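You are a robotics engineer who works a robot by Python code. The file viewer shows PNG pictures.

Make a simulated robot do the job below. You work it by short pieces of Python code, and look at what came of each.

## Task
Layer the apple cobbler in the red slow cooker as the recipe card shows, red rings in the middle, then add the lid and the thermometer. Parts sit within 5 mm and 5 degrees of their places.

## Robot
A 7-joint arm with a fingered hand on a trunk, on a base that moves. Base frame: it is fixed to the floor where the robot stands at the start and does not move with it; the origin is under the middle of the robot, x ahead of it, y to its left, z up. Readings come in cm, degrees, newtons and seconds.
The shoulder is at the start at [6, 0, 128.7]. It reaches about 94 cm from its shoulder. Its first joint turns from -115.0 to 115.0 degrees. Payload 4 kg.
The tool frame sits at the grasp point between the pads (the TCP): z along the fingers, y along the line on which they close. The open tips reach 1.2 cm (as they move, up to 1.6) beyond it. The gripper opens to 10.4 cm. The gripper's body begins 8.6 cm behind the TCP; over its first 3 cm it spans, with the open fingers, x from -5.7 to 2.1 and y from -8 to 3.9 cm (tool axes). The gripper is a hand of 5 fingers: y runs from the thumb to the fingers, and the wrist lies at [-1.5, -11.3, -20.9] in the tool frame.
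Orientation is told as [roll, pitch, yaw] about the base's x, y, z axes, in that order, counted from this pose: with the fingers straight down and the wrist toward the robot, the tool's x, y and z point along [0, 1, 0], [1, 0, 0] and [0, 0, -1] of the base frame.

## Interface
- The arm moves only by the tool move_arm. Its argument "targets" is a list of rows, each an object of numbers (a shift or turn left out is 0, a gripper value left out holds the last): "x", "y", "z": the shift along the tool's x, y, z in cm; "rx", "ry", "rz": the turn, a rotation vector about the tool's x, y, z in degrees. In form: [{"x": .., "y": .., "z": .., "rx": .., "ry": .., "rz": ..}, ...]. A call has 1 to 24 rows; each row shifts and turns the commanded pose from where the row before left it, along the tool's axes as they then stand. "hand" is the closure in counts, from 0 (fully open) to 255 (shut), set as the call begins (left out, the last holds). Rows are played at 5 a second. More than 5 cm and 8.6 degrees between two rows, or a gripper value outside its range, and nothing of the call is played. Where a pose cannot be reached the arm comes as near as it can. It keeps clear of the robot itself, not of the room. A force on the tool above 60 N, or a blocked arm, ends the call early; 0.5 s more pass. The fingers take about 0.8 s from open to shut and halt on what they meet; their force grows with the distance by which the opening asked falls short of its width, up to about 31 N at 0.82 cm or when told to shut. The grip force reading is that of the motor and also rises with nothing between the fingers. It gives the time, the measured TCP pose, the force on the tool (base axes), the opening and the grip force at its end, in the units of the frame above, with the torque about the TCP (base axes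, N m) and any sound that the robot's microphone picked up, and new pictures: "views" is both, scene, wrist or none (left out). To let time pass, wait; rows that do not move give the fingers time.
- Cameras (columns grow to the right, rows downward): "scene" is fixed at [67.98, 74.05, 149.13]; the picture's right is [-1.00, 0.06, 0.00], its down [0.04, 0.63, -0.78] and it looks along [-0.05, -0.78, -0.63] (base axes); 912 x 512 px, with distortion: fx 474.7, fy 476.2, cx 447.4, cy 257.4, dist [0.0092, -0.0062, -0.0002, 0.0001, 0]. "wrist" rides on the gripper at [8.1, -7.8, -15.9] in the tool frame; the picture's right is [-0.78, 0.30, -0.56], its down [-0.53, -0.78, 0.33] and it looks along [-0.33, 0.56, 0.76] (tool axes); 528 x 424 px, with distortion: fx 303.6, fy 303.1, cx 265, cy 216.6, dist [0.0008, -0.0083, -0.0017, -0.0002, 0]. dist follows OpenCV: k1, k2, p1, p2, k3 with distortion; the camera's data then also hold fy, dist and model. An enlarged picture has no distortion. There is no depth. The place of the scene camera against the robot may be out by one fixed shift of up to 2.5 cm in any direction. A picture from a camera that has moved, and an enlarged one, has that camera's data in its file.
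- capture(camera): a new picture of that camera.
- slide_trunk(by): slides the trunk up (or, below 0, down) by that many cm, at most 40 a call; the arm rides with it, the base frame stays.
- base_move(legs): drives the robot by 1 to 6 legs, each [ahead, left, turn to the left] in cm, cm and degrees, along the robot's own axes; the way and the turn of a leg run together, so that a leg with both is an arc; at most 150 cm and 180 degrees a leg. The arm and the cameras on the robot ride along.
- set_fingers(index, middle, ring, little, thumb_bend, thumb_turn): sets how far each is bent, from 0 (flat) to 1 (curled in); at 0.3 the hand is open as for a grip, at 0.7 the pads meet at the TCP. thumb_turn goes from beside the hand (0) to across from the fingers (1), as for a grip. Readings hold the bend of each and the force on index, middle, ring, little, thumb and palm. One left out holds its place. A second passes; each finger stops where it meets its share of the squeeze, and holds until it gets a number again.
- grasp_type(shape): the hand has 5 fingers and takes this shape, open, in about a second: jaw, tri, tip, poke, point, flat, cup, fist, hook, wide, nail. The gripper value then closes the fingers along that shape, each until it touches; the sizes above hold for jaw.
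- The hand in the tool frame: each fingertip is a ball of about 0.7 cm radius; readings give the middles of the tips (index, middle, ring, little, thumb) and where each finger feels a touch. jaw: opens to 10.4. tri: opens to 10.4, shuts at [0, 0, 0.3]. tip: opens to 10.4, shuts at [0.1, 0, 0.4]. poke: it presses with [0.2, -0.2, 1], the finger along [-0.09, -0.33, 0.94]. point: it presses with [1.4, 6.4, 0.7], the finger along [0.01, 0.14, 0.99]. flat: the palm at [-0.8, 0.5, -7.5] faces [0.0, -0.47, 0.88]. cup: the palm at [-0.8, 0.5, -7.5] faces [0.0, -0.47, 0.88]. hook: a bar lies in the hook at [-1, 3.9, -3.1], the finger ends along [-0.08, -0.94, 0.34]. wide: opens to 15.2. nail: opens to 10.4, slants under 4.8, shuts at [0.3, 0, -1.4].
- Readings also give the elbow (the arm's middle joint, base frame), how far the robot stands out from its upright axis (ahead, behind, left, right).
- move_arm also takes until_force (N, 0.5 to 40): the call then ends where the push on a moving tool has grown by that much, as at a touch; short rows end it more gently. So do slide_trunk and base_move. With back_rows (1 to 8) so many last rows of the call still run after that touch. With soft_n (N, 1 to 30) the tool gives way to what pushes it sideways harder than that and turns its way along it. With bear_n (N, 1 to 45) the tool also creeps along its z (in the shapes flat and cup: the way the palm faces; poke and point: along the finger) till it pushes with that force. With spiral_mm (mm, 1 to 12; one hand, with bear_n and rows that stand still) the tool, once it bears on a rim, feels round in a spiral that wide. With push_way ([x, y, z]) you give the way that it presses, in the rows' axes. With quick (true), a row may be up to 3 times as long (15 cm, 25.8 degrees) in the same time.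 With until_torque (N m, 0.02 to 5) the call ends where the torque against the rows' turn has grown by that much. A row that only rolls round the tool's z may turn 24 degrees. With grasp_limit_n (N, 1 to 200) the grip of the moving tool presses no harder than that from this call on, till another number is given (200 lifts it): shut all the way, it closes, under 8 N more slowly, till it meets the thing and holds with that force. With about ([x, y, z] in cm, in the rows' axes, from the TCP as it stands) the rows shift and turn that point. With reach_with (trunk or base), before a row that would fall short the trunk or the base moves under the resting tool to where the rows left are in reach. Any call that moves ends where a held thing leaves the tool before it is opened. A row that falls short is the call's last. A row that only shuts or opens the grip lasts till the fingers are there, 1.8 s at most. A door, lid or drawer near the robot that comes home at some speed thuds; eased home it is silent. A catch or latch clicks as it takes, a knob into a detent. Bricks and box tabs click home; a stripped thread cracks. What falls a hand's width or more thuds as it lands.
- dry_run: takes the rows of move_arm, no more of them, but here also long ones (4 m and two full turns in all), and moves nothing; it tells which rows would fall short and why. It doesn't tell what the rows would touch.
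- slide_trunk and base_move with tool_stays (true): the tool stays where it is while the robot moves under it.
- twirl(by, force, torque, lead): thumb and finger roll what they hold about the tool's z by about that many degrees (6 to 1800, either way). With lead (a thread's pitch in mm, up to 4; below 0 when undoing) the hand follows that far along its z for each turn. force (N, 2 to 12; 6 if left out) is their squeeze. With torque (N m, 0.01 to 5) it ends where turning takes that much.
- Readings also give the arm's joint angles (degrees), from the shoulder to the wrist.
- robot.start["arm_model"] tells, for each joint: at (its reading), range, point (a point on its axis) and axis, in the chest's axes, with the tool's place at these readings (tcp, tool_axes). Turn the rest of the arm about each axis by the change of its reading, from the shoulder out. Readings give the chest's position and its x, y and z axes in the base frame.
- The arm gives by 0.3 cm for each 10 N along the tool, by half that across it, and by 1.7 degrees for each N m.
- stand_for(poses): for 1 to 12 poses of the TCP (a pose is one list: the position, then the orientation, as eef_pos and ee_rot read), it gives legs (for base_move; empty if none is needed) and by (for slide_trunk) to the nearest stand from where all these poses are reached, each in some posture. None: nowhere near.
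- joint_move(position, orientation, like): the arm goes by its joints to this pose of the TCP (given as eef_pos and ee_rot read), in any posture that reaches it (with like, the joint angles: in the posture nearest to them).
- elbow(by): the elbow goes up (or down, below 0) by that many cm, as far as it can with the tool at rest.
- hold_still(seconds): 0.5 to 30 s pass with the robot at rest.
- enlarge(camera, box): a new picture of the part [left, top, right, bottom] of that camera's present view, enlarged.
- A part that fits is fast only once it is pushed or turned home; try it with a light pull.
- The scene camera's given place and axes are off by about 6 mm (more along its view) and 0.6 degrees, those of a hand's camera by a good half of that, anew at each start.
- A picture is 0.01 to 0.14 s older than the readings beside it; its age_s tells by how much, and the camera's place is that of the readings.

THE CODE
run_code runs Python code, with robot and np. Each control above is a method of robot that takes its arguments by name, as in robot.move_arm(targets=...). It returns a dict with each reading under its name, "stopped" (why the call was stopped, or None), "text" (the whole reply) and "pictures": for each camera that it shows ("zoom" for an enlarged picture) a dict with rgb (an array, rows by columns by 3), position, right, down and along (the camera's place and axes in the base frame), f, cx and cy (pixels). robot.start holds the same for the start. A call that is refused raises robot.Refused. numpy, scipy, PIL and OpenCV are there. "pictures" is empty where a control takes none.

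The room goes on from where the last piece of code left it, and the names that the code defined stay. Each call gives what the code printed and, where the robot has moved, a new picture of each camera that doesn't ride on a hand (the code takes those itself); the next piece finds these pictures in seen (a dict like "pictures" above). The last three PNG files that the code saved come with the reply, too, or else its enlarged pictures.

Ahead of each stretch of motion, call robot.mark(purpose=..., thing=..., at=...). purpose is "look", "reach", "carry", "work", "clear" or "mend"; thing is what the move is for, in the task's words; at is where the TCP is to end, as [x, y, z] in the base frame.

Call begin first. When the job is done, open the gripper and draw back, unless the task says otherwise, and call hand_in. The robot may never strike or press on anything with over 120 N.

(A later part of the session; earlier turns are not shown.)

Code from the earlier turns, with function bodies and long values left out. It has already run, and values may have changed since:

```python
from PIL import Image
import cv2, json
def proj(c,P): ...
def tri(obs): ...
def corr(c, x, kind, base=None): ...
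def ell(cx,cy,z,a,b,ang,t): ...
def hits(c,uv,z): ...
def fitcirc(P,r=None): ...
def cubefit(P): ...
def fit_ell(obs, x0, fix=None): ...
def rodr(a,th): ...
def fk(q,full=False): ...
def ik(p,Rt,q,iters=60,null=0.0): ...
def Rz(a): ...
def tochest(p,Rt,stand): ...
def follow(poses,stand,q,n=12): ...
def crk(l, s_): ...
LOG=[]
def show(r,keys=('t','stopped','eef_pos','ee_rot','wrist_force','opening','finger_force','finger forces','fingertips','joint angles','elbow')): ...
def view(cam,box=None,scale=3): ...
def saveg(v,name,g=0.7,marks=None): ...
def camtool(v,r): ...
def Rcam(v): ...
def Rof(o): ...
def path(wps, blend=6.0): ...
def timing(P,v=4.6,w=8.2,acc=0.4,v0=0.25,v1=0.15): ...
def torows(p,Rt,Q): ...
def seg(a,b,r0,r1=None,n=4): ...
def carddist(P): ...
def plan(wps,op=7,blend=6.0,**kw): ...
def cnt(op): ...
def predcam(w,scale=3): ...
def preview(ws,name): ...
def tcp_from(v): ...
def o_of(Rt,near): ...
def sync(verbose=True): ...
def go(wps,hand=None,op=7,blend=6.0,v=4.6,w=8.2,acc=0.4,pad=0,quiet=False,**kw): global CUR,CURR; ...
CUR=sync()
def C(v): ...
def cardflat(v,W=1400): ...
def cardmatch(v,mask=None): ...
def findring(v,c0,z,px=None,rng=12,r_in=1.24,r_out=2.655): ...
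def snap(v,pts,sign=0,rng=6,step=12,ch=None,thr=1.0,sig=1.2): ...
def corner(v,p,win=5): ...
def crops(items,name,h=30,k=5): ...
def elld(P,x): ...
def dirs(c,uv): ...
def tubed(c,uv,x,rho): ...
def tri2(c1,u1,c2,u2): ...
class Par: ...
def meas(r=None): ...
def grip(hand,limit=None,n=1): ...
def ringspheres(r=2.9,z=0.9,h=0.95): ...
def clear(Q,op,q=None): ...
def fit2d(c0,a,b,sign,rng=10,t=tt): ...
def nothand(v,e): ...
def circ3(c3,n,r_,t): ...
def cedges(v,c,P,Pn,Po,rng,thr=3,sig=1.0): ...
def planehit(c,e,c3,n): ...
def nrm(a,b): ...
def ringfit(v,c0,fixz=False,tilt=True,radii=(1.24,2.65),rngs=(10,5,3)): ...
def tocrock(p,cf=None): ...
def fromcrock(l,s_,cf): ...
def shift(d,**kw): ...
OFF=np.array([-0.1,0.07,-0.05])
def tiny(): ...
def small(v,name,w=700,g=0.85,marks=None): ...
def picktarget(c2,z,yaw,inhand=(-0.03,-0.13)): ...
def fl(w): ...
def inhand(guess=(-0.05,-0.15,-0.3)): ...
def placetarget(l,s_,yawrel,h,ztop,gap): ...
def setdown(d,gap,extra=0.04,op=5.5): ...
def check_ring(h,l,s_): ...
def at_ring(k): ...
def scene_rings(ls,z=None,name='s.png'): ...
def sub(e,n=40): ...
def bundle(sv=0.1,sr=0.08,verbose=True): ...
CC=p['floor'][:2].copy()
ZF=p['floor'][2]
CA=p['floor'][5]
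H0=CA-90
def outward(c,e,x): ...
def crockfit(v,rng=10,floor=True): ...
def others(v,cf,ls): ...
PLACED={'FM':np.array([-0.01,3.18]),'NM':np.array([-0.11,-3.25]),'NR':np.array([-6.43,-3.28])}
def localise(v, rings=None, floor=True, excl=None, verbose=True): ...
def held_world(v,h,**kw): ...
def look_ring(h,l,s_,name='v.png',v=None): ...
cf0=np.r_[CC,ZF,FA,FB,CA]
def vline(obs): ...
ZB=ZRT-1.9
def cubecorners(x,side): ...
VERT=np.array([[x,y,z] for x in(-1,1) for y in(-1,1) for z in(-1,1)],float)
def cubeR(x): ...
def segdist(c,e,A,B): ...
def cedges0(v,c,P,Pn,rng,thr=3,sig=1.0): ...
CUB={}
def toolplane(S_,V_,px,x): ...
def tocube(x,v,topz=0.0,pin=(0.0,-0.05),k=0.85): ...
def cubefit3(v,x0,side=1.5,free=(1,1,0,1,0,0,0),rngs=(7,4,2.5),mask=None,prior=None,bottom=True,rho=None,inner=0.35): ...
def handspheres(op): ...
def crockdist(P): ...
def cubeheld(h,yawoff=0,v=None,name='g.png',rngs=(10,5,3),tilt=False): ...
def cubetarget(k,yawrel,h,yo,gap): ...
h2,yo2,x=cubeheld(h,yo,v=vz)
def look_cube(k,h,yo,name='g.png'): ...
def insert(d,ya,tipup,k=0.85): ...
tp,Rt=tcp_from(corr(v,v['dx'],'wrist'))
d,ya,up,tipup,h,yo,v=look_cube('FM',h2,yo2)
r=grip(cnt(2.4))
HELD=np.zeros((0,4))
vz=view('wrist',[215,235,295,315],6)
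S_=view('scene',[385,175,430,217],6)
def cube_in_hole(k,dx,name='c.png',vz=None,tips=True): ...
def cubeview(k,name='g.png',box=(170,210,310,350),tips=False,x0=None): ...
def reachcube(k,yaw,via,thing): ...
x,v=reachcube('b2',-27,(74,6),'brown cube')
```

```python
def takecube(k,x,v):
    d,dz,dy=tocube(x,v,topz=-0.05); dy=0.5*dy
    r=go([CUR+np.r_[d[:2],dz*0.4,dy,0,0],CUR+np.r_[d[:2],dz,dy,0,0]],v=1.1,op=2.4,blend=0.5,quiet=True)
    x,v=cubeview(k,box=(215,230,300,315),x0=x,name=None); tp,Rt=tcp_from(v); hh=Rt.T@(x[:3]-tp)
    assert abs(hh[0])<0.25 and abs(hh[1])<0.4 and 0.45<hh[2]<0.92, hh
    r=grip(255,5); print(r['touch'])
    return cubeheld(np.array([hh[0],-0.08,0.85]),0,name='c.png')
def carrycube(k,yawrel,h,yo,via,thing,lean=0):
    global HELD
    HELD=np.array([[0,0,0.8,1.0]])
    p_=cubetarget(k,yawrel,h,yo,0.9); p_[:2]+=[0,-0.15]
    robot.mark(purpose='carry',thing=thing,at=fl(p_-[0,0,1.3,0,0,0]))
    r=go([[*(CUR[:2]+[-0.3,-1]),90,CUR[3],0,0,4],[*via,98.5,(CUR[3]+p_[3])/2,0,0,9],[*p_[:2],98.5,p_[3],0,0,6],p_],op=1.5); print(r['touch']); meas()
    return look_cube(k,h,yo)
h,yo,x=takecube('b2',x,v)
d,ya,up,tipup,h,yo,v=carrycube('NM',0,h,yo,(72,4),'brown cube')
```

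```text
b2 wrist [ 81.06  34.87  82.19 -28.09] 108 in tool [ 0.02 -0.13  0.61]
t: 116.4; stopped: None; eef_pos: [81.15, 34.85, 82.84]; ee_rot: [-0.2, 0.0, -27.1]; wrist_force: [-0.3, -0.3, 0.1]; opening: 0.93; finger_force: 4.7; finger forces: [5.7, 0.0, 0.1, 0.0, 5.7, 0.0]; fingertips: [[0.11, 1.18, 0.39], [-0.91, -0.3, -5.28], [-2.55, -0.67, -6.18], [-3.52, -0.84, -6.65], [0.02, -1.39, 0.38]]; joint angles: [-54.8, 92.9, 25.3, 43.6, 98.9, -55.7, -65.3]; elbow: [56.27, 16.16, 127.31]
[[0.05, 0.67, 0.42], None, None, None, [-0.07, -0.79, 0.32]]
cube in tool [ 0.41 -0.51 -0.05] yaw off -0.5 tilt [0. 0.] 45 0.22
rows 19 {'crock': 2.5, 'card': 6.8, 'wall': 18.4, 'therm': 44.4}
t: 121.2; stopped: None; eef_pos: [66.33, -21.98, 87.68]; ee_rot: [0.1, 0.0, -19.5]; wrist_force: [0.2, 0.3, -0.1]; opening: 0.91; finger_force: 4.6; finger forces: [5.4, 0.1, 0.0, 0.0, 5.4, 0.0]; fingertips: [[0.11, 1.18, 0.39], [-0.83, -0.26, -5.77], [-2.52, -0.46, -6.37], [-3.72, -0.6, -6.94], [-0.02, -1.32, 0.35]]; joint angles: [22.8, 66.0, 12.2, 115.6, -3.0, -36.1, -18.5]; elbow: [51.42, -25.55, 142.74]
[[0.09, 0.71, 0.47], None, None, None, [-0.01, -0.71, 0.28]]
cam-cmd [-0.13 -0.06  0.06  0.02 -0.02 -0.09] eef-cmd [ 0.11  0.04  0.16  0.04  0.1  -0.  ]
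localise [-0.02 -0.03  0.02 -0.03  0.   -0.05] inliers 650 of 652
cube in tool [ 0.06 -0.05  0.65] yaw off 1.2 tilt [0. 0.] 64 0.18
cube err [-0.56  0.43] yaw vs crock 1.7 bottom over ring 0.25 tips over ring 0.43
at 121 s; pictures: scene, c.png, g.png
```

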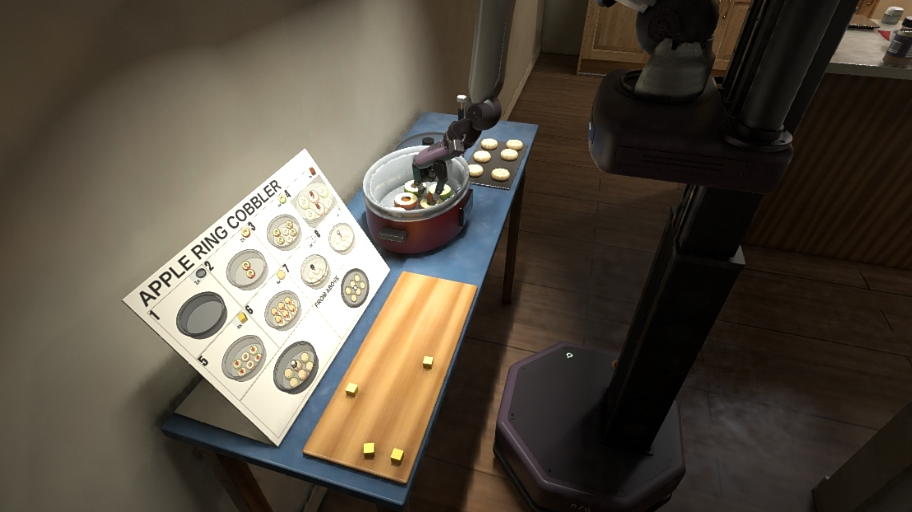

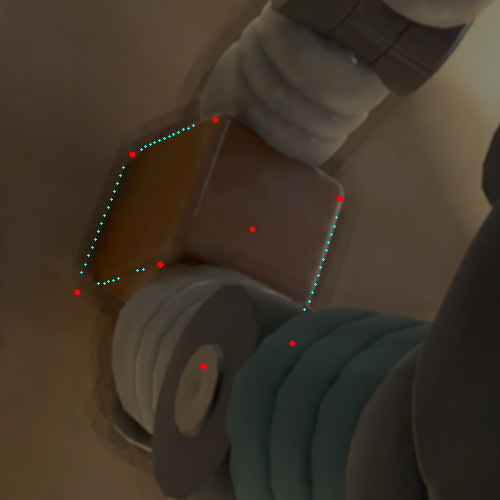

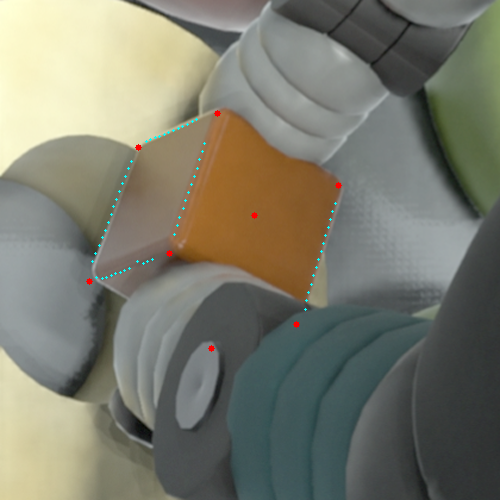

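```python
def insert(d,ya,tipup,k=0.9,flat=False):
    dz=-(tipup-0.1)
    r=go([CUR+np.r_[d*k,0 if flat else dz*0.3,-ya,0,0],CUR+np.r_[d*k,dz,-ya,0,0]],v=0.35,op=1.5,blend=0.05 if flat else 0.15,until_force=2.5,pad=2,quiet=True)
    print('insert',r['stopped'],r.get('mean force'),r['eef_pos'],r['t']); return r
r=insert(d,1.0,tipup+0.08,flat=True)
d,ya,up,tipup,h,yo,v=look_cube('NM',h,yo)
S_=view('scene',[407,175,452,217],6); small(S_,'s.png',500,g=1.0)
```

```text
insert None [0.08, 0.02, 0.15] [66.01, -21.36, 87.11] 123.0
localise [-0.11 -0.04  0.04 -0.03 -0.01 -0.04] inliers 592 of 605
cube in tool [ 0.06 -0.05  0.65] yaw off 1.4 tilt [0. 0.] 66 0.08
cube err [0.1  0.08] yaw vs crock 1.1 bottom over ring -0.25 tips over ring -0.07
at 123 s; pictures: scene, g.png, s.png
```

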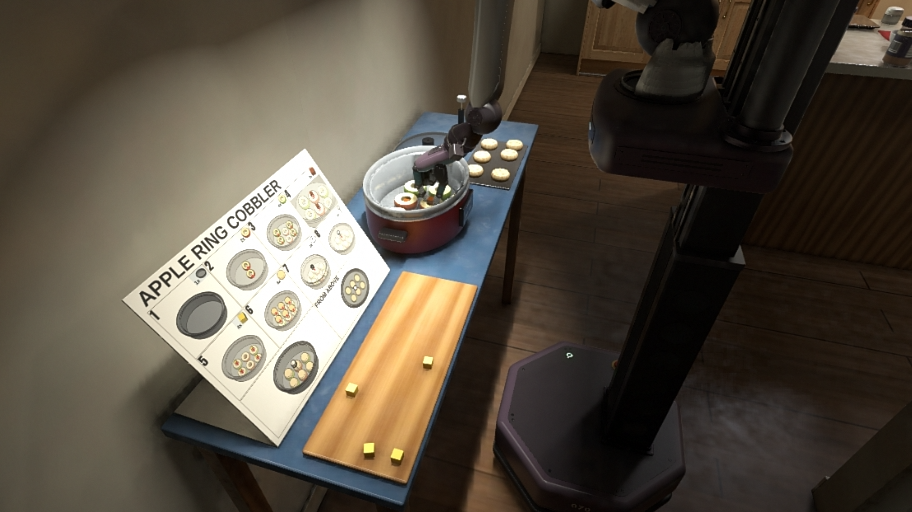

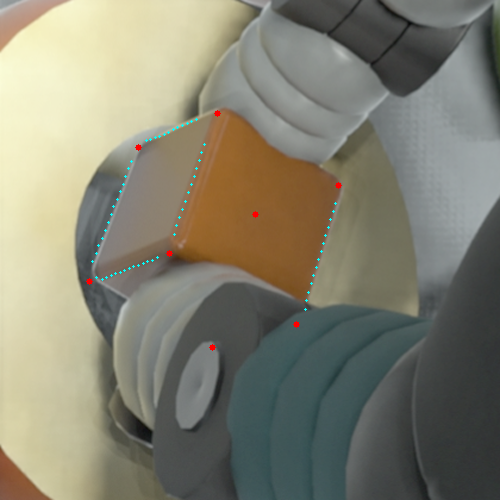

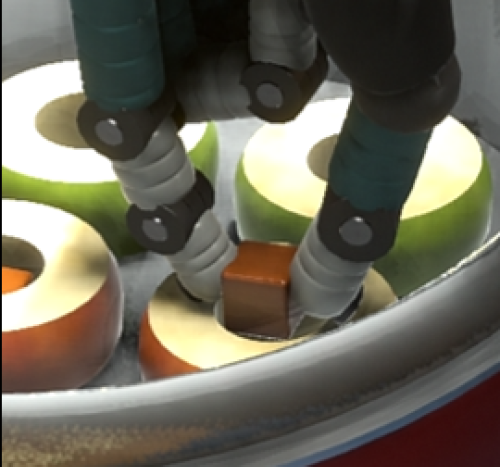

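```python
robot.mark(purpose='clear',thing='brown cube',at=fl(CUR))
r=grip(cnt(2.4)); HELD=np.zeros((0,4))
xc=cube_in_hole('NM',v['dx'])
for nm in ('FL','NL','NR','FR'):
    for y in (-180,-90,0,90):
        o=[]
        for le in (-20,-10,0,10,20):
            w=np.r_[crk(*PLACED[nm]),ZF+1.9+0.8,y+H0,le,0]; w[:3]-=Rof(w[3:])@[0,0,0.42]; o.append(clear([w],2.6)['crock'])
        print(nm,y,o)
```

```text
t: 124.5; stopped: None; eef_pos: [66.02, -21.36, 87.13]; ee_rot: [0.1, 0.1, -20.4]; wrist_force: [0.4, 0.5, 0.1]; opening: 2.19; finger_force: 0.0; finger forces: [0.0, 0.0, 0.0, 0.0, 0.1, 0.0]; fingertips: [[0.03, 1.95, 0.55], [-0.81, -0.38, -4.75], [-2.54, -0.64, -5.51], [-3.58, -0.9, -6.36], [0.05, -2.05, 0.27]]; joint angles: [21.4, 66.8, 12.1, 115.9, -1.1, -37.5, -18.5]; elbow: [52.04, -24.92, 142.43]
NM cube vs ring [ 0.16 -0.  ] vs nominal [ 0.05 -0.05] yaw -0.2 42
FL -180 [0.9, 0.6, 0.1, -0.6, -1.0]
FL -90 [-0.8, -0.2, 0.3, 0.7, 0.9]
FL 0 [-0.8, -0.4, 0.0, 0.4, 0.7]
FL 90 [0.4, -0.3, -0.9, -1.0, -1.0]
NL -180 [0.4, -0.3, -0.9, -1.0, -1.0]
NL -90 [0.9, 0.7, 0.1, -0.6, -1.1]
NL 0 [-0.8, -0.2, 0.3, 0.7, 1.0]
NL 90 [-0.7, -0.2, 0.2, 0.5, 0.8]
NR -180 [-0.7, -0.3, 0.1, 0.4, 0.7]
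NR -90 [0.4, -0.3, -0.9, -1.0, -1.0]
NR 0 [0.9, 0.6, 0.2, -0.5, -1.0]
NR 90 [-0.7, -0.1, 0.4, 0.8, 1.0]
FR -180 [-0.6, -0.0, 0.5, 0.9, 1.1]
FR -90 [-0.5, 0.1, 0.5, 0.9, 1.1]
FR 0 [0.5, -0.3, -0.9, -1.0, -1.0]
FR 90 [1.2, 1.0, 0.3, -0.5, -1.0]
at 125 s; pictures: scene, c.png
```

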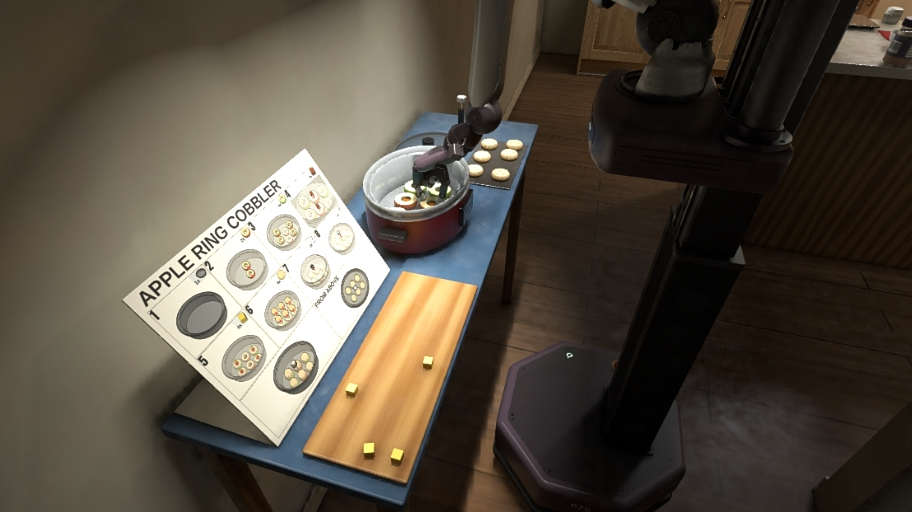

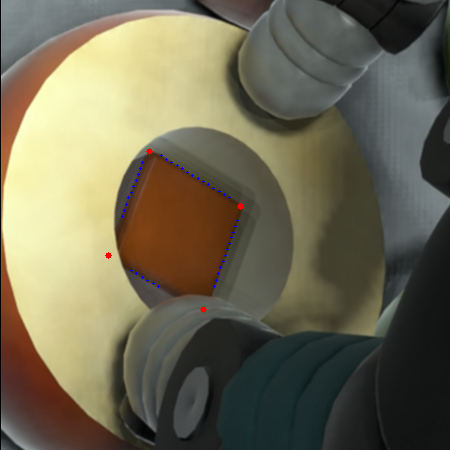

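```python
S_=view('scene',[395,130,480,215],6); c=C(S_); tp,Rt=tcp_from(corr(v,v['dx'],'wrist')); k=2
im=cv2.resize((255*(S_['rgb']/255.)**0.7).astype(np.uint8),None,fx=k,fy=k,interpolation=cv2.INTER_CUBIC)
for sp in handspheres(2.6)[:21]:
    P=tp+Rt@sp[:3]; q=proj(c,P)[0]; cv2.circle(im,(int(k*q[0]),int(k*q[1])),int(k*sp[3]*c['f']/((P-c['position'])@c['along'])),(255,255,0),1)
Image.fromarray(im).save('s.png')
for nm,y,le,ti in (('FL',0,15,-4),('FL',-90,15,0),('NL',0,15,0),('NR',0,-15,0),('NR',90,15,0),('FR',-90,15,0),('FR',-90,15,-4)):
    w=np.r_[crk(*PLACED[nm]),ZF+1.9+0.8,y+H0,le,ti]; w[:3]-=Rof(w[3:])@[0,0,0.42]; print(nm,y,le,ti,clear([w],2.6))
```

```text
FL 0 15 -4 {'crock': 0.9, 'card': 12.0, 'wall': 12.7, 'therm': 48.9}
FL -90 15 0 {'crock': 0.8, 'card': 4.5, 'wall': 10.5, 'therm': 52.0}
NL 0 15 0 {'crock': 0.9, 'card': 12.6, 'wall': 18.8, 'therm': 49.4}
NR 0 -15 0 {'crock': 0.8, 'card': 20.9, 'wall': 18.9, 'therm': 40.2}
NR 90 15 0 {'crock': 0.9, 'card': 21.7, 'wall': 11.9, 'therm': 31.4}
FR -90 15 0 {'crock': 1.0, 'card': 15.2, 'wall': 10.7, 'therm': 39.2}
FR -90 15 -4 {'crock': 1.3, 'card': 13.9, 'wall': 10.5, 'therm': 39.5}
at 125 s; pictures: s.png
```

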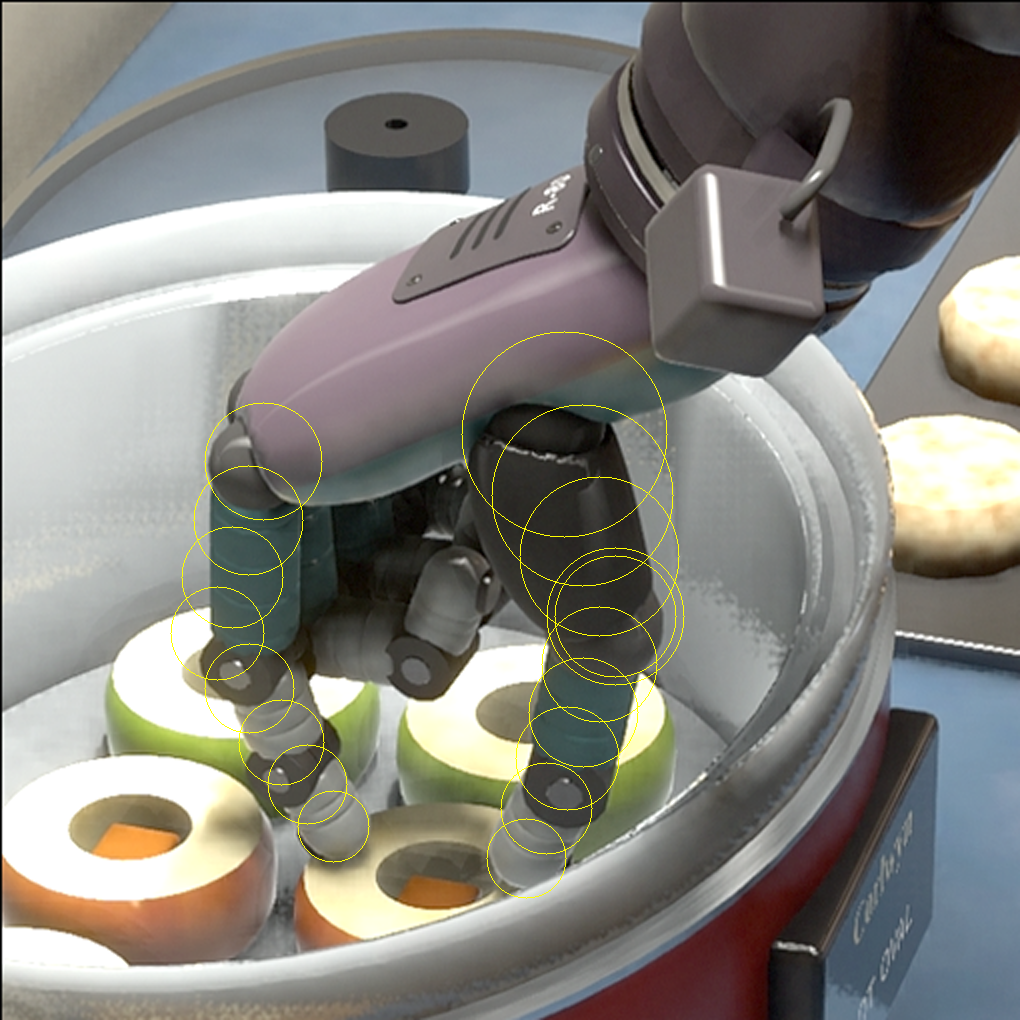

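```python
def handspheres(op):
    y=op/2+0.7; zt=0.42
    dip=[0.1,1.55+0.68*y,-1.4]; pip=[0.5,2.85+0.36*y,-3.6]
    S_=seg([0,y,zt],dip,0.72,0.85,3)+seg(dip,pip,0.85,0.95,3)+seg(pip,[1.2,2.6,-8.2],0.95,1.1)
    ip=[0,-(1.3+0.78*y),-1.8]; mcp=[0,-(2.9+0.37*y),-5.2]
    S_+=seg([0,-y,zt],ip,0.8,1.0,3)+seg(ip,mcp,1.0,1.15)+seg(mcp,[0,-2.7,-9],1.25,1.7)
    for x,z in((-1.0,-3.3),(-2.8,-3.7),(-4.5,-4.5)):
        S_+=seg([x,3.0,z],[x,0.3,z],0.9,n=3)+seg([x,3.0,z],[x*1.05,2.6,-8.0],0.9,1.1)
    for x in(-3.8,0.2): S_+=seg([x,1.8,-8.8],[x*0.6-0.6,-5.5,-12.5],2.0,2.8)
    S_+=seg([-1.5,-5.5,-13],[-1.5,-11.3,-20.9],4.2,5.0)+[np.array([8.3,-8.2,-16.6,3.2])]+seg([3,-8,-16],[8,-8,-16.5],2.5,n=3)
    return np.array(S_)
PINCH=np.array([0,-0.05,0.42]); DN=np.array([0,0,-0.36])
def reachcube(k,yaw,lean,via,thing):
    yaw=yaw+(CUB[k][3]-yaw+45)%90-45
    g_=np.r_[CUB[k][:3]-DN-Rof([yaw,lean,0])@PINCH-OFF+[0,0,2.5],yaw,lean,0]
    robot.mark(purpose='reach',thing=thing,at=fl(g_-[0,0,2.5,0,0,0]))
    r=go([[*CUR[:2],98.5,*CUR[3:],6],[*via,98,(CUR[3]+2*yaw)/3,(CUR[4]+2*lean)/3,0,9],[*(g_[:2]+[-0.3,-1]),90.5,yaw,lean,0,4],g_],op=2.4); meas(); return cubeview(k)
def takecube(k,x,v):
    tp,Rt=tcp_from(v); e=x[:3]-DN-(tp+Rt@PINCH); dy=0.5*((x[3]-o_of(Rt,CUR[3])[0]+45)%90-45)
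    zc=CUB[k][2]-DN[2]-(Rt@PINCH)[2]-CUR[2]       # by the commanded height
    dz=0.5*e[2]+0.5*zc; print('correction',e.round(2),round(zc,2)); assert np.linalg.norm(e[:2])<0.6
    r=go([CUR+np.r_[e[:2]*0.7,dz*0.4,dy,0,0],CUR+np.r_[e[:2]*0.7,dz,dy,0,0]],v=1.1,op=2.4,blend=0.5,quiet=True)
    x,v=cubeview(k,box=(215,230,300,315),x0=x,name=None); tp,Rt=tcp_from(v); hh=Rt.T@(x[:3]-tp); e=x[:3]-DN-(tp+Rt@PINCH); et=Rt.T@np.r_[e[:2],0]
    print('left over',e.round(2)); assert abs(et[0])<0.25 and abs(et[1])<0.4 and -0.15<e[2]<0.3, e
    r=grip(255,5); print(r['touch']); assert min(r['finger forces'][0],r['finger forces'][4])>3
    return np.array([hh[0]+0.05,-0.06,hh[2]+0.08]),(x[3]-o_of(Rt,CUR[3])[0]+45)%90-45
def carrycube(k,yawrel,h,yo,via,thing):
    global HELD
    HELD=np.array([[0,0,0.8,1.0]]); lean=CUR[4]; o3=[yawrel+H0-0.5*yo,lean,0]; o=Rof(o3)@h
    p_=np.r_[crk(*PLACED[k])-o[:2]+[0,-0.1],ZF+1.9+0.9+0.75-o[2],o3]
    robot.mark(purpose='carry',thing=thing,at=fl(p_-[0,0,1.2,0,0,0]))
    r=go([[*(CUR[:2]+[-0.3,-1]),90,*CUR[3:],4],[*via,98.5,(CUR[3]+p_[3])/2,lean,0,9],[*p_[:2],98.5,*p_[3:],6],p_],op=1.5); print(r['touch']); meas()
    return look_cube(k,h,yo)
def look_cube(k,h,yo,name='g.png'):
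    v=view('wrist'); tp,Rt=tcp_from(v); ec=localise(v,excl=np.r_[tp+Rt@h+[0,0,0.75],1.3,1.5])
    vz=view('wrist',[225,240,295,310],6); vz['dx']=v['dx']; h2,yo2,x=cubeheld(h,yo,v=vz,name=name)
    d=crk(*PLACED[k])-x[:2]; ya=(x[3]-CA+45)%90-45; up=x[2]-0.75-ZF-1.9
    tp,Rt=tcp_from(corr(v,v['dx'],'wrist')); tipup=(tp+Rt@[0,0,0.45])[2]-0.72-ZF-1.9
    print('cube err',(tocrock(x)-PLACED[k]).round(2),'yaw vs crock',round(ya,1),'bottom over ring',round(up,2),'tips over ring',round(tipup,2))
    return d,ya,up,tipup,h2,yo2,v
x,v=reachcube('y2',-20,10,(73,4),'yellow cube')
h,yo=takecube('y2',x,v)
d,ya,up,tipup,h,yo,v=carrycube('FL',0,h,yo,(76,4),'yellow cube')
```

```text
rows 17 {'crock': 2.6, 'card': 5.5, 'wall': 19.1, 'therm': 45.0}
t: 129.2; stopped: None; eef_pos: [80.44, 27.01, 85.57]; ee_rot: [10.0, 0.2, -19.8]; wrist_force: [-0.5, -0.7, 0.0]; opening: 2.21; finger_force: 0.1; finger forces: [0.1, 0.1, 0.0, 0.0, 0.0, 0.0]; fingertips: [[0.03, 1.95, 0.55], [-0.89, -0.37, -4.69], [-2.54, -0.64, -5.51], [-3.64, -0.9, -6.24], [0.05, -2.05, 0.27]]; joint angles: [-43.1, 78.2, 19.6, 76.7, 72.3, -37.9, -36.2]; elbow: [59.41, 9.75, 135.81]
cam-cmd [ 0.03  0.05  0.05 -0.03 -0.02  0.12] eef-cmd [-0.08  0.08  0.06  0.02 -0.    0.2 ]
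y2 wrist [ 80.54  26.95  82.19 -23.34] 87 in tool [-0.61  0.01  3.32]
correction [ 0.01 -0.11 -2.6 ] -2.55
y2 wrist [ 80.44  27.04  82.19 -22.54] 111 in tool [-0.08  0.02  0.79]
left over [ 0.06 -0.04 -0.02]
t: 132.1; stopped: None; eef_pos: [80.35, 27.03, 82.98]; ee_rot: [9.9, 0.3, -21.2]; wrist_force: [0.0, 0.7, 0.1]; opening: 0.77; finger_force: 5.1; finger forces: [5.7, 0.0, 0.1, 0.0, 5.8, 0.0]; fingertips: [[0.11, 1.12, 0.54], [-0.85, -0.26, -5.48], [-2.47, -0.72, -6.22], [-3.51, -0.84, -6.82], [0.0, -1.51, 0.34]]; joint angles: [-43.9, 82.1, 19.2, 73.3, 72.1, -38.3, -34.9]; elbow: [59.24, 10.15, 133.51]
[[0.16, 0.53, 0.49], None, None, None, [0.0, -0.92, 0.36]]
rows 16 {'crock': 0.9, 'card': 5.1, 'wall': 12.9, 'therm': 49.8}
t: 136.5; stopped: None; eef_pos: [74.49, -17.36, 88.32]; ee_rot: [10.1, -0.1, -19.3]; wrist_force: [0.8, 0.9, -0.3]; opening: 0.69; finger_force: 5.2; finger forces: [5.9, 0.0, 0.1, 0.0, 5.9, 0.0]; fingertips: [[0.08, 0.98, 0.49], [-0.9, -0.33, -5.72], [-2.54, -0.5, -6.41], [-3.69, -0.6, -6.93], [0.13, -1.56, 0.32]]; joint angles: [23.3, 69.0, 22.2, 105.9, -0.1, -26.3, -18.2]; elbow: [51.46, -26.22, 141.32]
[[0.09, 0.58, 0.56], None, None, None, [0.01, -0.89, 0.26]]
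cam-cmd [ 0.02  0.11  0.01  0.07 -0.01  0.03] eef-cmd [ 0.17  0.18 -0.11  0.14  0.1  -0.1 ]
localise [-0.09  0.03  0.07 -0.   -0.01 -0.02] inliers 444 of 444
cube in tool [-0.07 -0.12  0.87] yaw off -2.4 tilt [0. 0.] 64 0.22
cube err [ 0.03 -0.06] yaw vs crock -1.7 bottom over ring 0.8 tips over ring 1.25
at 137 s; pictures: scene, g.png
```

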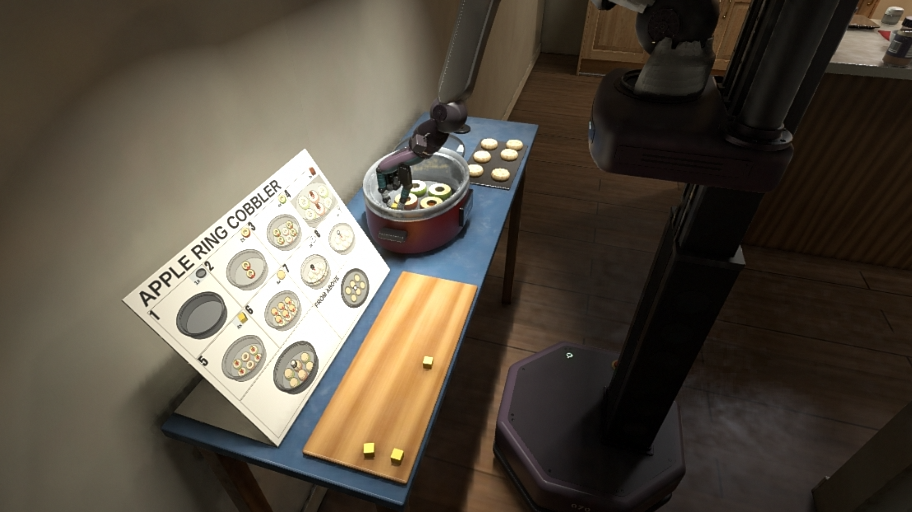

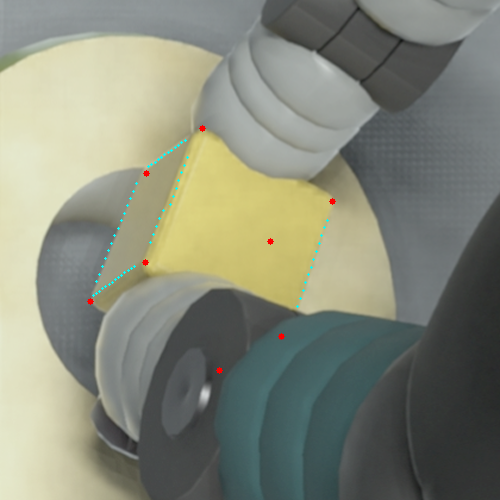

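```python
def finishcube(k,d,ya,tipup,h,yo,thing):
    global HELD
    r=insert(d,ya*0.75,tipup,k=0.75); assert r['stopped'] is None
    d,ya,up,tipup,h,yo,v=look_cube(k,h,yo,name=None)
    assert np.linalg.norm(d)<0.2 and abs(ya)<3 and up<-0.1
    robot.mark(purpose='clear',thing=thing,at=fl(CUR))
    r=robot.move_arm(targets=[{}],hand=cnt(2.4)); LOG.append(r); HELD=np.zeros((0,4)); print(r['t'],r['wrist_force'],r['finger forces'],r['opening'])
    return cube_in_hole(k,v['dx'])
xc=finishcube('FL',d,ya,tipup,h,yo,'yellow cube')
```

```text
insert None [0.49, 0.03, 0.49] [74.42, -17.46, 87.18] 138.3
localise [ 0.07  0.    0.01 -0.02  0.06  0.02] inliers 382 of 383
cube in tool [-0.08 -0.08  0.87] yaw off -1.8 tilt [0. 0.] 65 0.18
cube err [-0.02  0.04] yaw vs crock 0.3 bottom over ring -0.39 tips over ring 0.07
139.8 [-0.4, -1.1, -0.9] [0.0, 0.0, 0.1, 0.0, 0.0, 0.0] 2.39
FL cube vs ring [ 0.14 -0.1 ] vs nominal [ 0.28 -0.01] yaw 2.0 45
at 140 s; pictures: scene, c.png
```

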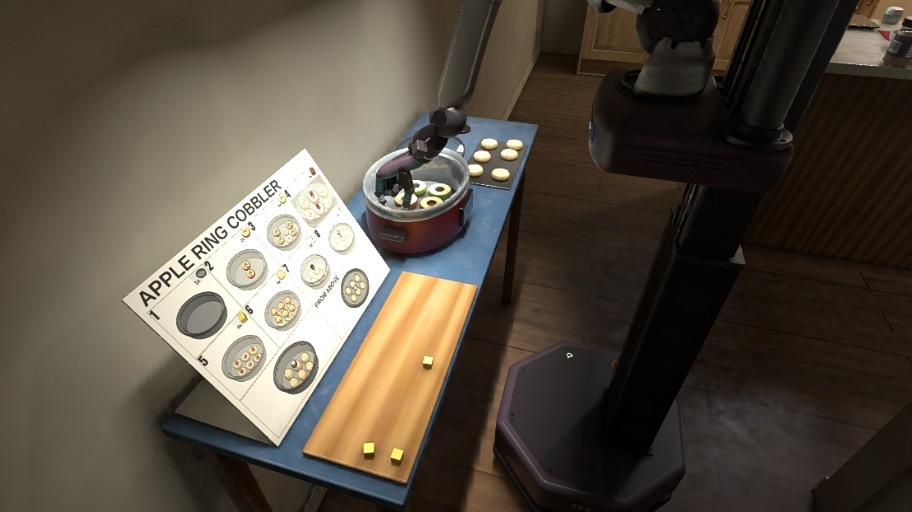

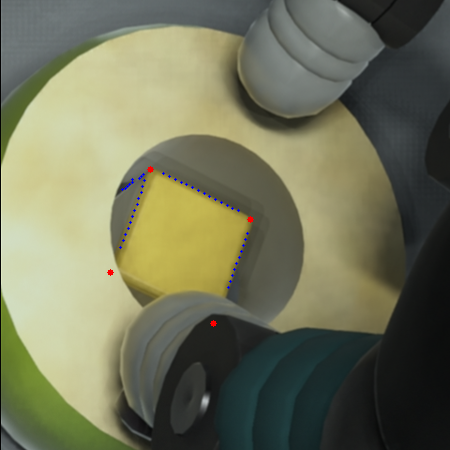

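```python
x,v=reachcube('y4',-20,10,(73,6),'yellow cube')
h,yo=takecube('y4',x,v)
d,ya,up,tipup,h,yo,v=carrycube('NL',0,h,yo,(70,6),'yellow cube')
others(v,cf0,[(6.4,3.2),(6.4,-3.2),(0,3.2),(0,-3.2)])
```

```text
rows 18 {'crock': 0.8, 'card': 7.5, 'wall': 12.7, 'therm': 49.8}
t: 144.6; stopped: None; eef_pos: [72.93, 38.68, 85.39]; ee_rot: [9.8, -0.1, -19.5]; wrist_force: [0.2, -0.3, -0.2]; opening: 2.37; finger_force: 0.0; finger forces: [0.0, 0.0, 0.0, 0.0, 0.0, 0.0]; fingertips: [[0.0, 1.99, 0.46], [-0.82, -0.31, -4.69], [-2.45, -0.67, -5.51], [-3.56, -0.85, -6.24], [0.05, -1.96, 0.34]]; joint angles: [-54.5, 82.8, 28.0, 69.7, 78.7, -50.1, -38.3]; elbow: [56.01, 15.75, 133.28]
cam-cmd [-0.05  0.19 -0.07  0.44 -0.12 -0.02] eef-cmd [-0.02  0.14 -0.12  0.42 -0.2  -0.1 ]
y4 wrist [ 72.81  38.7   82.19 -20.17] 67 in tool [-0.62 -0.07  3.19]
correction [-0.06 -0.12 -2.48] -2.55
y4 wrist [ 72.86  38.64  82.19 -20.21] 101 in tool [-0.14  0.08  0.95]
left over [ 0.1  -0.08 -0.18]
Traceback (most recent call last):
  File "code63", line 3, in <module>
    h,yo=takecube('y4',x,v)
         ~~~~~~~~^^^^^^^^^^
  File "code61", line 25, in takecube
    print('left over',e.round(2)); assert abs(et[0])<0.25 and abs(et[1])<0.4 and -0.15<e[2]<0.3, e
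                                          ^^^^^^^^^^^^^^^^^^^^^^^^^^^^^^^^^^^^^^^^^^^^^^^^^^^^^
AssertionError: [ 0.10406379 -0.08442549 -0.18185185]
at 146 s; pictures: scene, g.png
```

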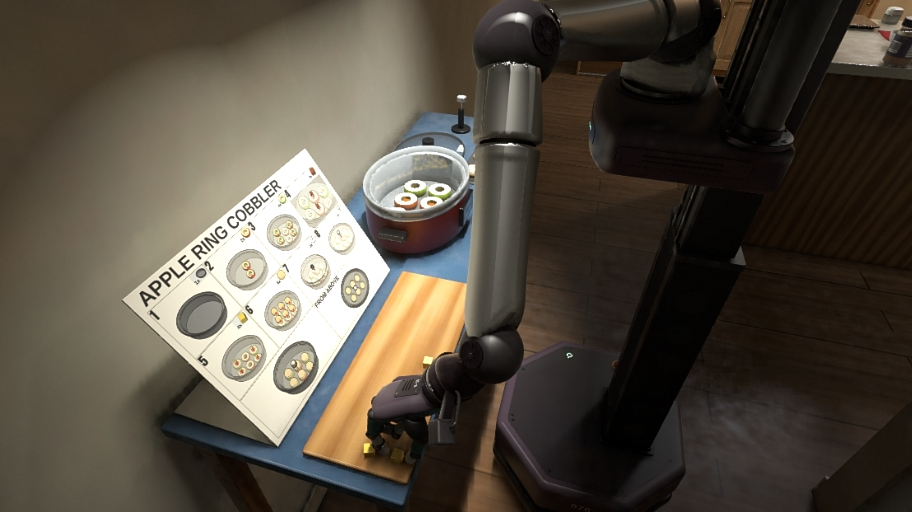

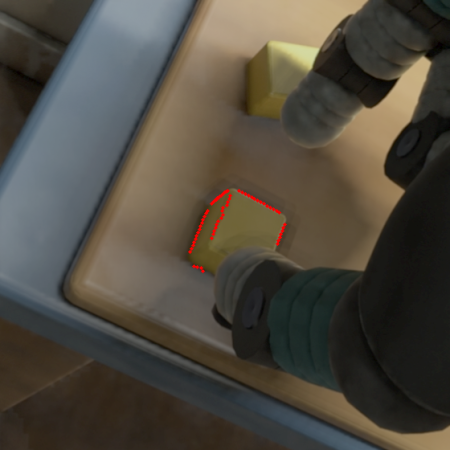

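```python
r=LOG[-1]; m=meas(); print(CUR.round(2), r['fingertips'][0], r['fingertips'][4])
S_=view('scene',[365,425,425,475],6); c=C(S_); k=2
im=cv2.resize((255*(S_['rgb']/255.)**0.6).astype(np.uint8),None,fx=k,fy=k,interpolation=cv2.INTER_CUBIC)
for i in (0,4):
    P=m[:3]+Rof(m[3:])@np.array(r['fingertips'][i]); print(P.round(2),'below top',round(ZB+1.5-P[2],2)); q=proj(c,P)[0]; cv2.circle(im,(int(k*q[0]),int(k*q[1])),int(k*0.7*c['f']/((P-c['position'])@c['along'])),(0,0,255),1)
Image.fromarray(im).save('s.png')
```

```text
cam-cmd [-0.12  0.19  0.15  0.19 -0.17  0.  ] eef-cmd [-0.05  0.22  0.06  0.14 -0.    0.1 ]
[ 72.9   38.46  83.   -20.25  10.     0.  ] [0.0, 1.99, 0.46] [0.05, -1.96, 0.34]
[74.7  38.05 82.66] below top 0.28
[71.   39.43 82.79] below top 0.15
at 146 s; pictures: s.png
```

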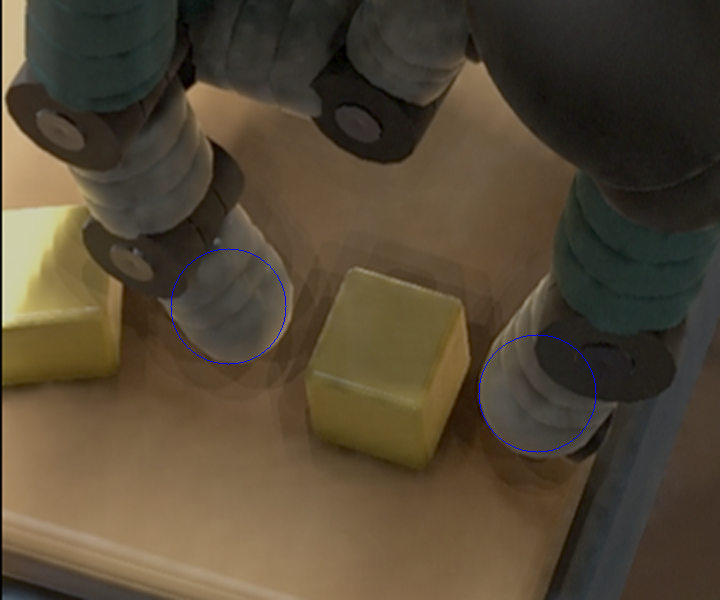

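```python
r=go([CUR+[0.05,-0.03,-0.18,0,0,0]],v=0.5,op=2.4,quiet=True)
r=grip(255,5); print(r['touch']); assert min(r['finger forces'][0],r['finger forces'][4])>3
h=np.array([-0.05,-0.06,0.85]); yo=0
d,ya,up,tipup,h,yo,v=carrycube('NL',0,h,yo,(70,6),'yellow cube')
others(v,cf0,[(6.4,3.2),(6.4,-3.2),(0,3.2),(0,-3.2)])
```

```text
t: 148.4; stopped: None; eef_pos: [72.92, 38.41, 82.99]; ee_rot: [9.9, 0.2, -20.1]; wrist_force: [0.2, 0.2, -0.1]; opening: 0.76; finger_force: 5.1; finger forces: [5.3, 0.1, 0.0, 0.0, 5.5, 0.0]; fingertips: [[-0.02, 1.25, 0.53], [-0.85, -0.27, -5.33], [-2.52, -0.65, -6.03], [-3.64, -0.78, -6.57], [-0.04, -1.24, 0.31]]; joint angles: [-55.2, 86.2, 27.4, 66.9, 77.7, -49.6, -37.2]; elbow: [55.78, 16.26, 131.03]
[[0.01, 0.86, 0.38], None, None, None, [0.05, -0.72, 0.23]]
rows 18 {'crock': 1.6, 'card': 12.0, 'wall': 19.3, 'therm': 50.1}
t: 153.2; stopped: None; eef_pos: [68.37, -15.16, 88.4]; ee_rot: [9.9, 0.1, -20.0]; wrist_force: [-0.8, -0.9, -0.1]; opening: 0.9; finger_force: 4.9; finger forces: [5.6, 0.0, 0.0, 0.1, 5.7, 0.0]; fingertips: [[0.11, 1.12, 0.42], [-0.8, -0.29, -5.68], [-2.52, -0.47, -6.39], [-3.68, -0.6, -6.87], [0.13, -1.26, 0.29]]; joint angles: [20.7, 66.7, 16.9, 116.9, -5.4, -36.4, -9.7]; elbow: [52.09, -24.74, 142.59]
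[[0.11, 0.84, 0.36], None, None, None, [0.05, -0.69, 0.3]]
cam-cmd [ 0.16 -0.    0.02 -0.   -0.16  0.14] eef-cmd [ 0.05  0.1  -0.01  0.01 -0.1   0.1 ]
localise [-0.09  0.07 -0.04  0.02  0.06  0.01] inliers 340 of 340
cube in tool [0.03 0.01 0.88] yaw off -0.3 tilt [0. 0.] 59 0.1
cube err [0.08 0.16] yaw vs crock -0.3 bottom over ring 0.88 tips over ring 1.33
(6.4, 3.2) err [0.13 0.08] 87
(6.4, -3.2) err [0.2  0.07] 103
(0, 3.2) err [0. 0.] 0
(0, -3.2) err [-0.11 -0.05] 21
at 153 s; pictures: scene, g.png
```

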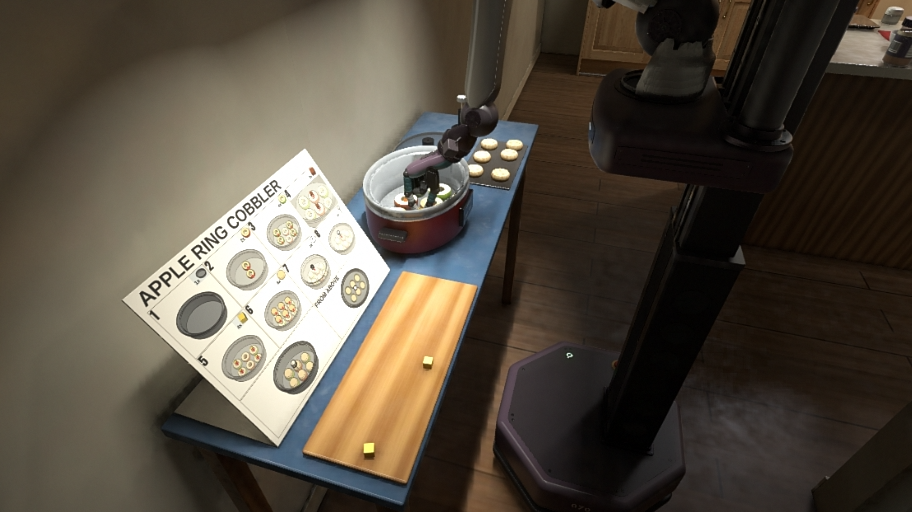

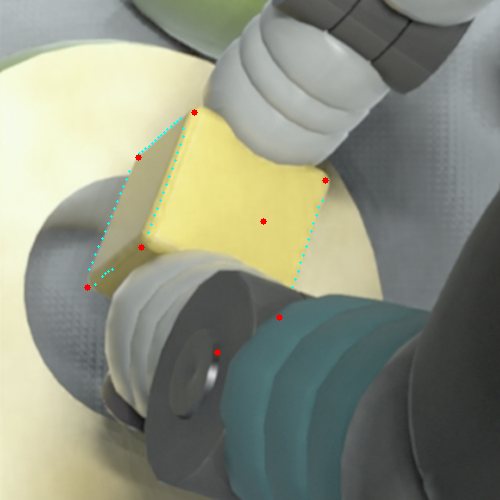

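```python
LA=crk(1,0)-CC; SA=crk(0,1)-CC
xc=finishcube('NL',d-0.15*LA,ya,tipup,h,yo,'yellow cube')
```

```text
insert None [-0.14, 0.06, -0.58] [68.29, -15.32, 87.38] 155.1
localise [-0.16  0.04 -0.07  0.01  0.01 -0.04] inliers 294 of 296
cube in tool [-0.03  0.06  0.96] yaw off -0.6 tilt [0. 0.] 61 0.25
cube err [-0.1   0.06] yaw vs crock -0.2 bottom over ring -0.42 tips over ring 0.11
156.6 [0.0, -0.2, 0.1] [0.1, 0.0, 0.0, 0.0, 0.0, 0.1] 2.51
NL cube vs ring [-0.07 -0.09] vs nominal [ 0.14 -0.01] yaw -0.3 59
at 157 s; pictures: scene, c.png
```

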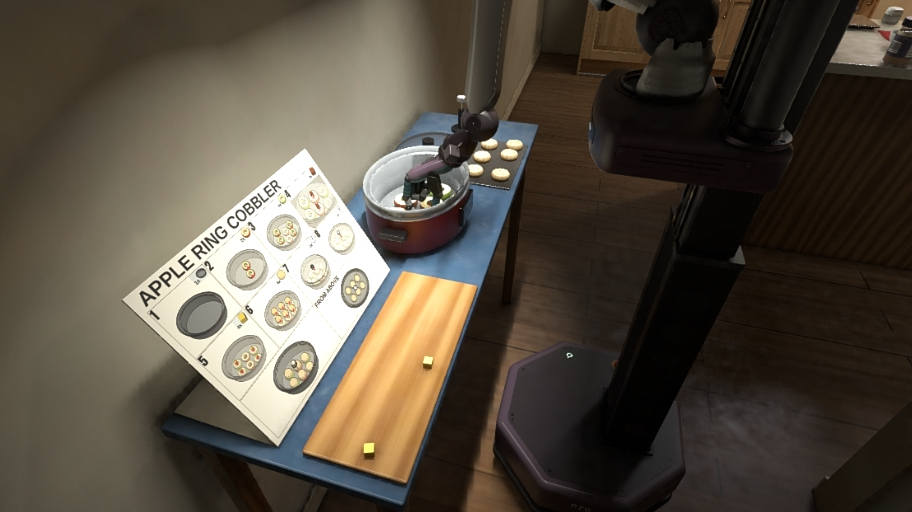

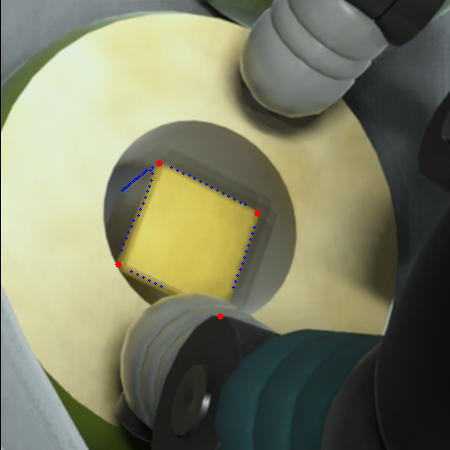

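```python
def takecube(k,x,v):
    tp,Rt=tcp_from(v); e=x[:3]-DN-(tp+Rt@PINCH); dy=0.5*((x[3]-o_of(Rt,CUR[3])[0]+45)%90-45)
    dz=CUB[k][2]-DN[2]-(Rt@PINCH)[2]-CUR[2]-0.1
    print('correction',e.round(2),round(dz,2)); assert np.linalg.norm(e[:2])<0.6
    r=go([CUR+np.r_[e[:2]*0.7,dz*0.4,dy,0,0],CUR+np.r_[e[:2]*0.7,dz,dy,0,0]],v=1.1,op=2.4,blend=0.5,quiet=True); meas()
    x,v=cubeview(k,box=(215,230,300,315),x0=x,name=None); tp,Rt=tcp_from(v); hh=Rt.T@(x[:3]-tp); e=x[:3]-DN-(tp+Rt@PINCH); et=Rt.T@np.r_[e[:2],0]
    print('left over',e.round(2)); assert abs(et[0])<0.25 and abs(et[1])<0.4 and -0.15<e[2]<0.3, e
    r=grip(255,5); print(r['touch']); assert min(r['finger forces'][0],r['finger forces'][4])>3
    return np.array([hh[0]+0.05,-0.06,hh[2]+0.08]),(x[3]-o_of(Rt,CUR[3])[0]+45)%90-45
w=np.r_[crk(*PLACED['NR']),ZF+1.9+0.8,H0,-12,0]; w[:3]-=Rof(w[3:])@[0,0,0.42]; print(clear([w],2.6))
x,v=reachcube('y3',0,-12,(71,8),'yellow cube')
h,yo=takecube('y3',x,v)
d,ya,up,tipup,h,yo,v=carrycube('NR',0,h,yo,(69,2),'yellow cube')
```

```text
{'crock': 0.9, 'card': 21.6, 'wall': 19.3, 'therm': 39.9}
rows 18 {'crock': 1.4, 'card': 11.3, 'wall': 19.2, 'therm': 49.9}
t: 161.3; stopped: None; eef_pos: [76.86, 37.56, 85.4]; ee_rot: [-12.0, 0.2, 1.5]; wrist_force: [-0.7, -0.5, 0.3]; opening: 2.51; finger_force: 0.1; finger forces: [0.0, 0.0, 0.0, 0.1, 0.0, 0.1]; fingertips: [[-0.06, 1.98, 0.33], [-0.99, -0.42, -4.68], [-2.47, -0.7, -5.45], [-3.68, -0.85, -6.25], [0.0, -1.98, 0.31]]; joint angles: [-60.8, 84.4, 17.0, 56.0, 99.1, -47.1, -82.7]; elbow: [54.25, 18.96, 131.98]
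cam-cmd [-0.32  0.06 -0.08  0.33  0.04 -0.03] eef-cmd [-0.17  0.04 -0.11  0.34  0.    0.2 ]
y3 wrist [76.8  37.61 82.19  4.17] 120 in tool [0.7  0.09 3.16]
correction [ 0.14  0.12 -2.47] -2.65
cam-cmd [-0.28  0.14  0.    0.21 -0.06  0.18] eef-cmd [-0.32  0.06  0.13  0.22  0.    0.2 ]
y3 wrist [76.82 37.63 82.19  0.45] 94 in tool [ 0.04 -0.04  0.68]
left over [ 0.01 -0.01  0.1 ]
t: 164.0; stopped: None; eef_pos: [76.85, 37.65, 82.97]; ee_rot: [-12.0, 0.2, 2.7]; wrist_force: [0.9, -0.3, 0.7]; opening: 1.34; finger_force: 5.2; finger forces: [4.8, 0.0, 0.0, 0.0, 4.7, 0.0]; fingertips: [[0.1, 1.38, 0.34], [-0.93, -0.4, -5.12], [-2.55, -0.75, -5.84], [-3.52, -0.78, -6.5], [0.05, -1.21, 0.33]]; joint angles: [-61.8, 87.3, 15.2, 53.2, 100.0, -45.2, -83.4]; elbow: [53.86, 19.48, 130.07]
[[0.15, 0.88, 0.37], None, None, None, [-0.05, -0.53, 0.3]]
rows 21 {'crock': 1.5, 'card': 11.5, 'wall': 19.4, 'therm': 39.9}
t: 169.5; stopped: None; eef_pos: [63.82, -27.25, 88.26]; ee_rot: [-12.2, 0.2, -18.6]; wrist_force: [0.4, 0.3, 0.2]; opening: 1.13; finger_force: 5.0; finger forces: [4.3, 0.1, 0.0, 0.0, 4.4, 0.0]; fingertips: [[0.03, 1.38, 0.39], [-0.82, -0.29, -5.68], [-2.47, -0.51, -6.43], [-3.67, -0.56, -6.9], [0.1, -1.19, 0.35]]; joint angles: [14.0, 62.9, 1.0, 116.9, 1.9, -38.4, -21.2]; elbow: [53.48, -21.18, 144.01]
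[[0.13, 0.94, 0.44], None, None, None, [-0.01, -0.56, 0.32]]
cam-cmd [ 0.04  0.05 -0.03  0.39 -0.28  0.21] eef-cmd [ 0.06  0.05 -0.07  0.33 -0.2   0.2 ]
localise [-0.04  0.01  0.04 -0.01  0.05 -0.03] inliers 864 of 900
cube in tool [-0.03  0.13  0.9 ] yaw off -1.2 tilt [0. 0.] 59 0.09
cube err [-0.19  0.25] yaw vs crock 0.3 bottom over ring 0.72 tips over ring 1.18
at 170 s; pictures: scene, g.png
```

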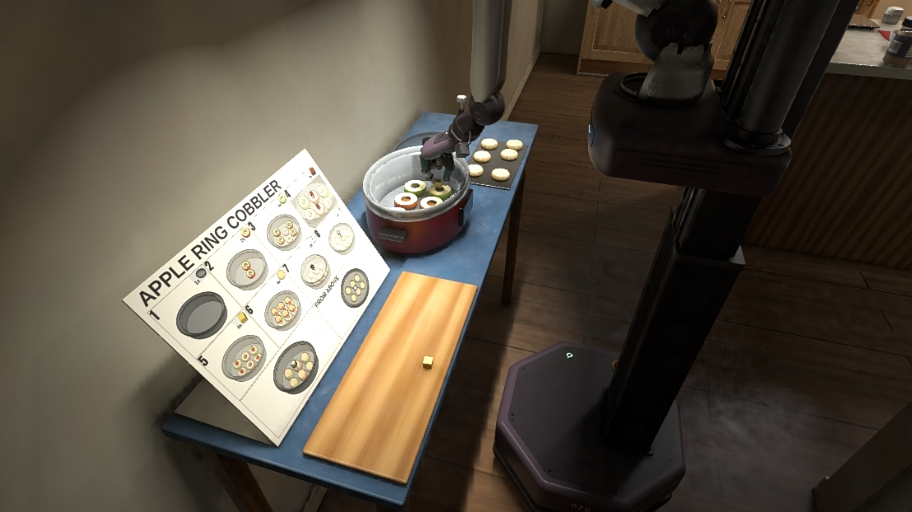

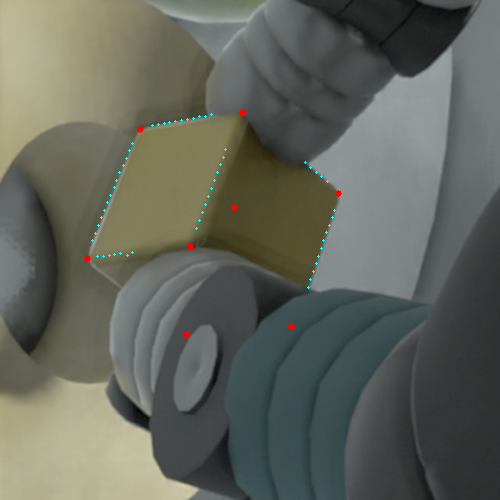

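```python
xc=finishcube('NR',d*1.1-0.04*LA,ya,tipup,h,yo,'yellow cube')
S_=view('scene',[390,165,470,220],6); small(S_,'s.png',600,g=1.0)
```

```text
insert None [-0.6, 0.07, 0.5] [63.64, -27.0, 87.13] 171.3
localise [-0.   -0.04  0.03  0.05  0.02 -0.03] inliers 812 of 815
cube in tool [-0.03  0.1   0.89] yaw off 0.6 tilt [0. 0.] 58 0.22
cube err [-0.02  0.01] yaw vs crock 2.1 bottom over ring -0.33 tips over ring 0.13
172.8 [0.2, -0.5, 0.0] [0.1, 0.0, 0.0, 0.0, 0.1, 0.0] 2.47
NR cube vs ring [ 0.06 -0.06] vs nominal [ 0.03 -0.14] yaw 0.6 37
at 173 s; pictures: scene, c.png, s.png
```

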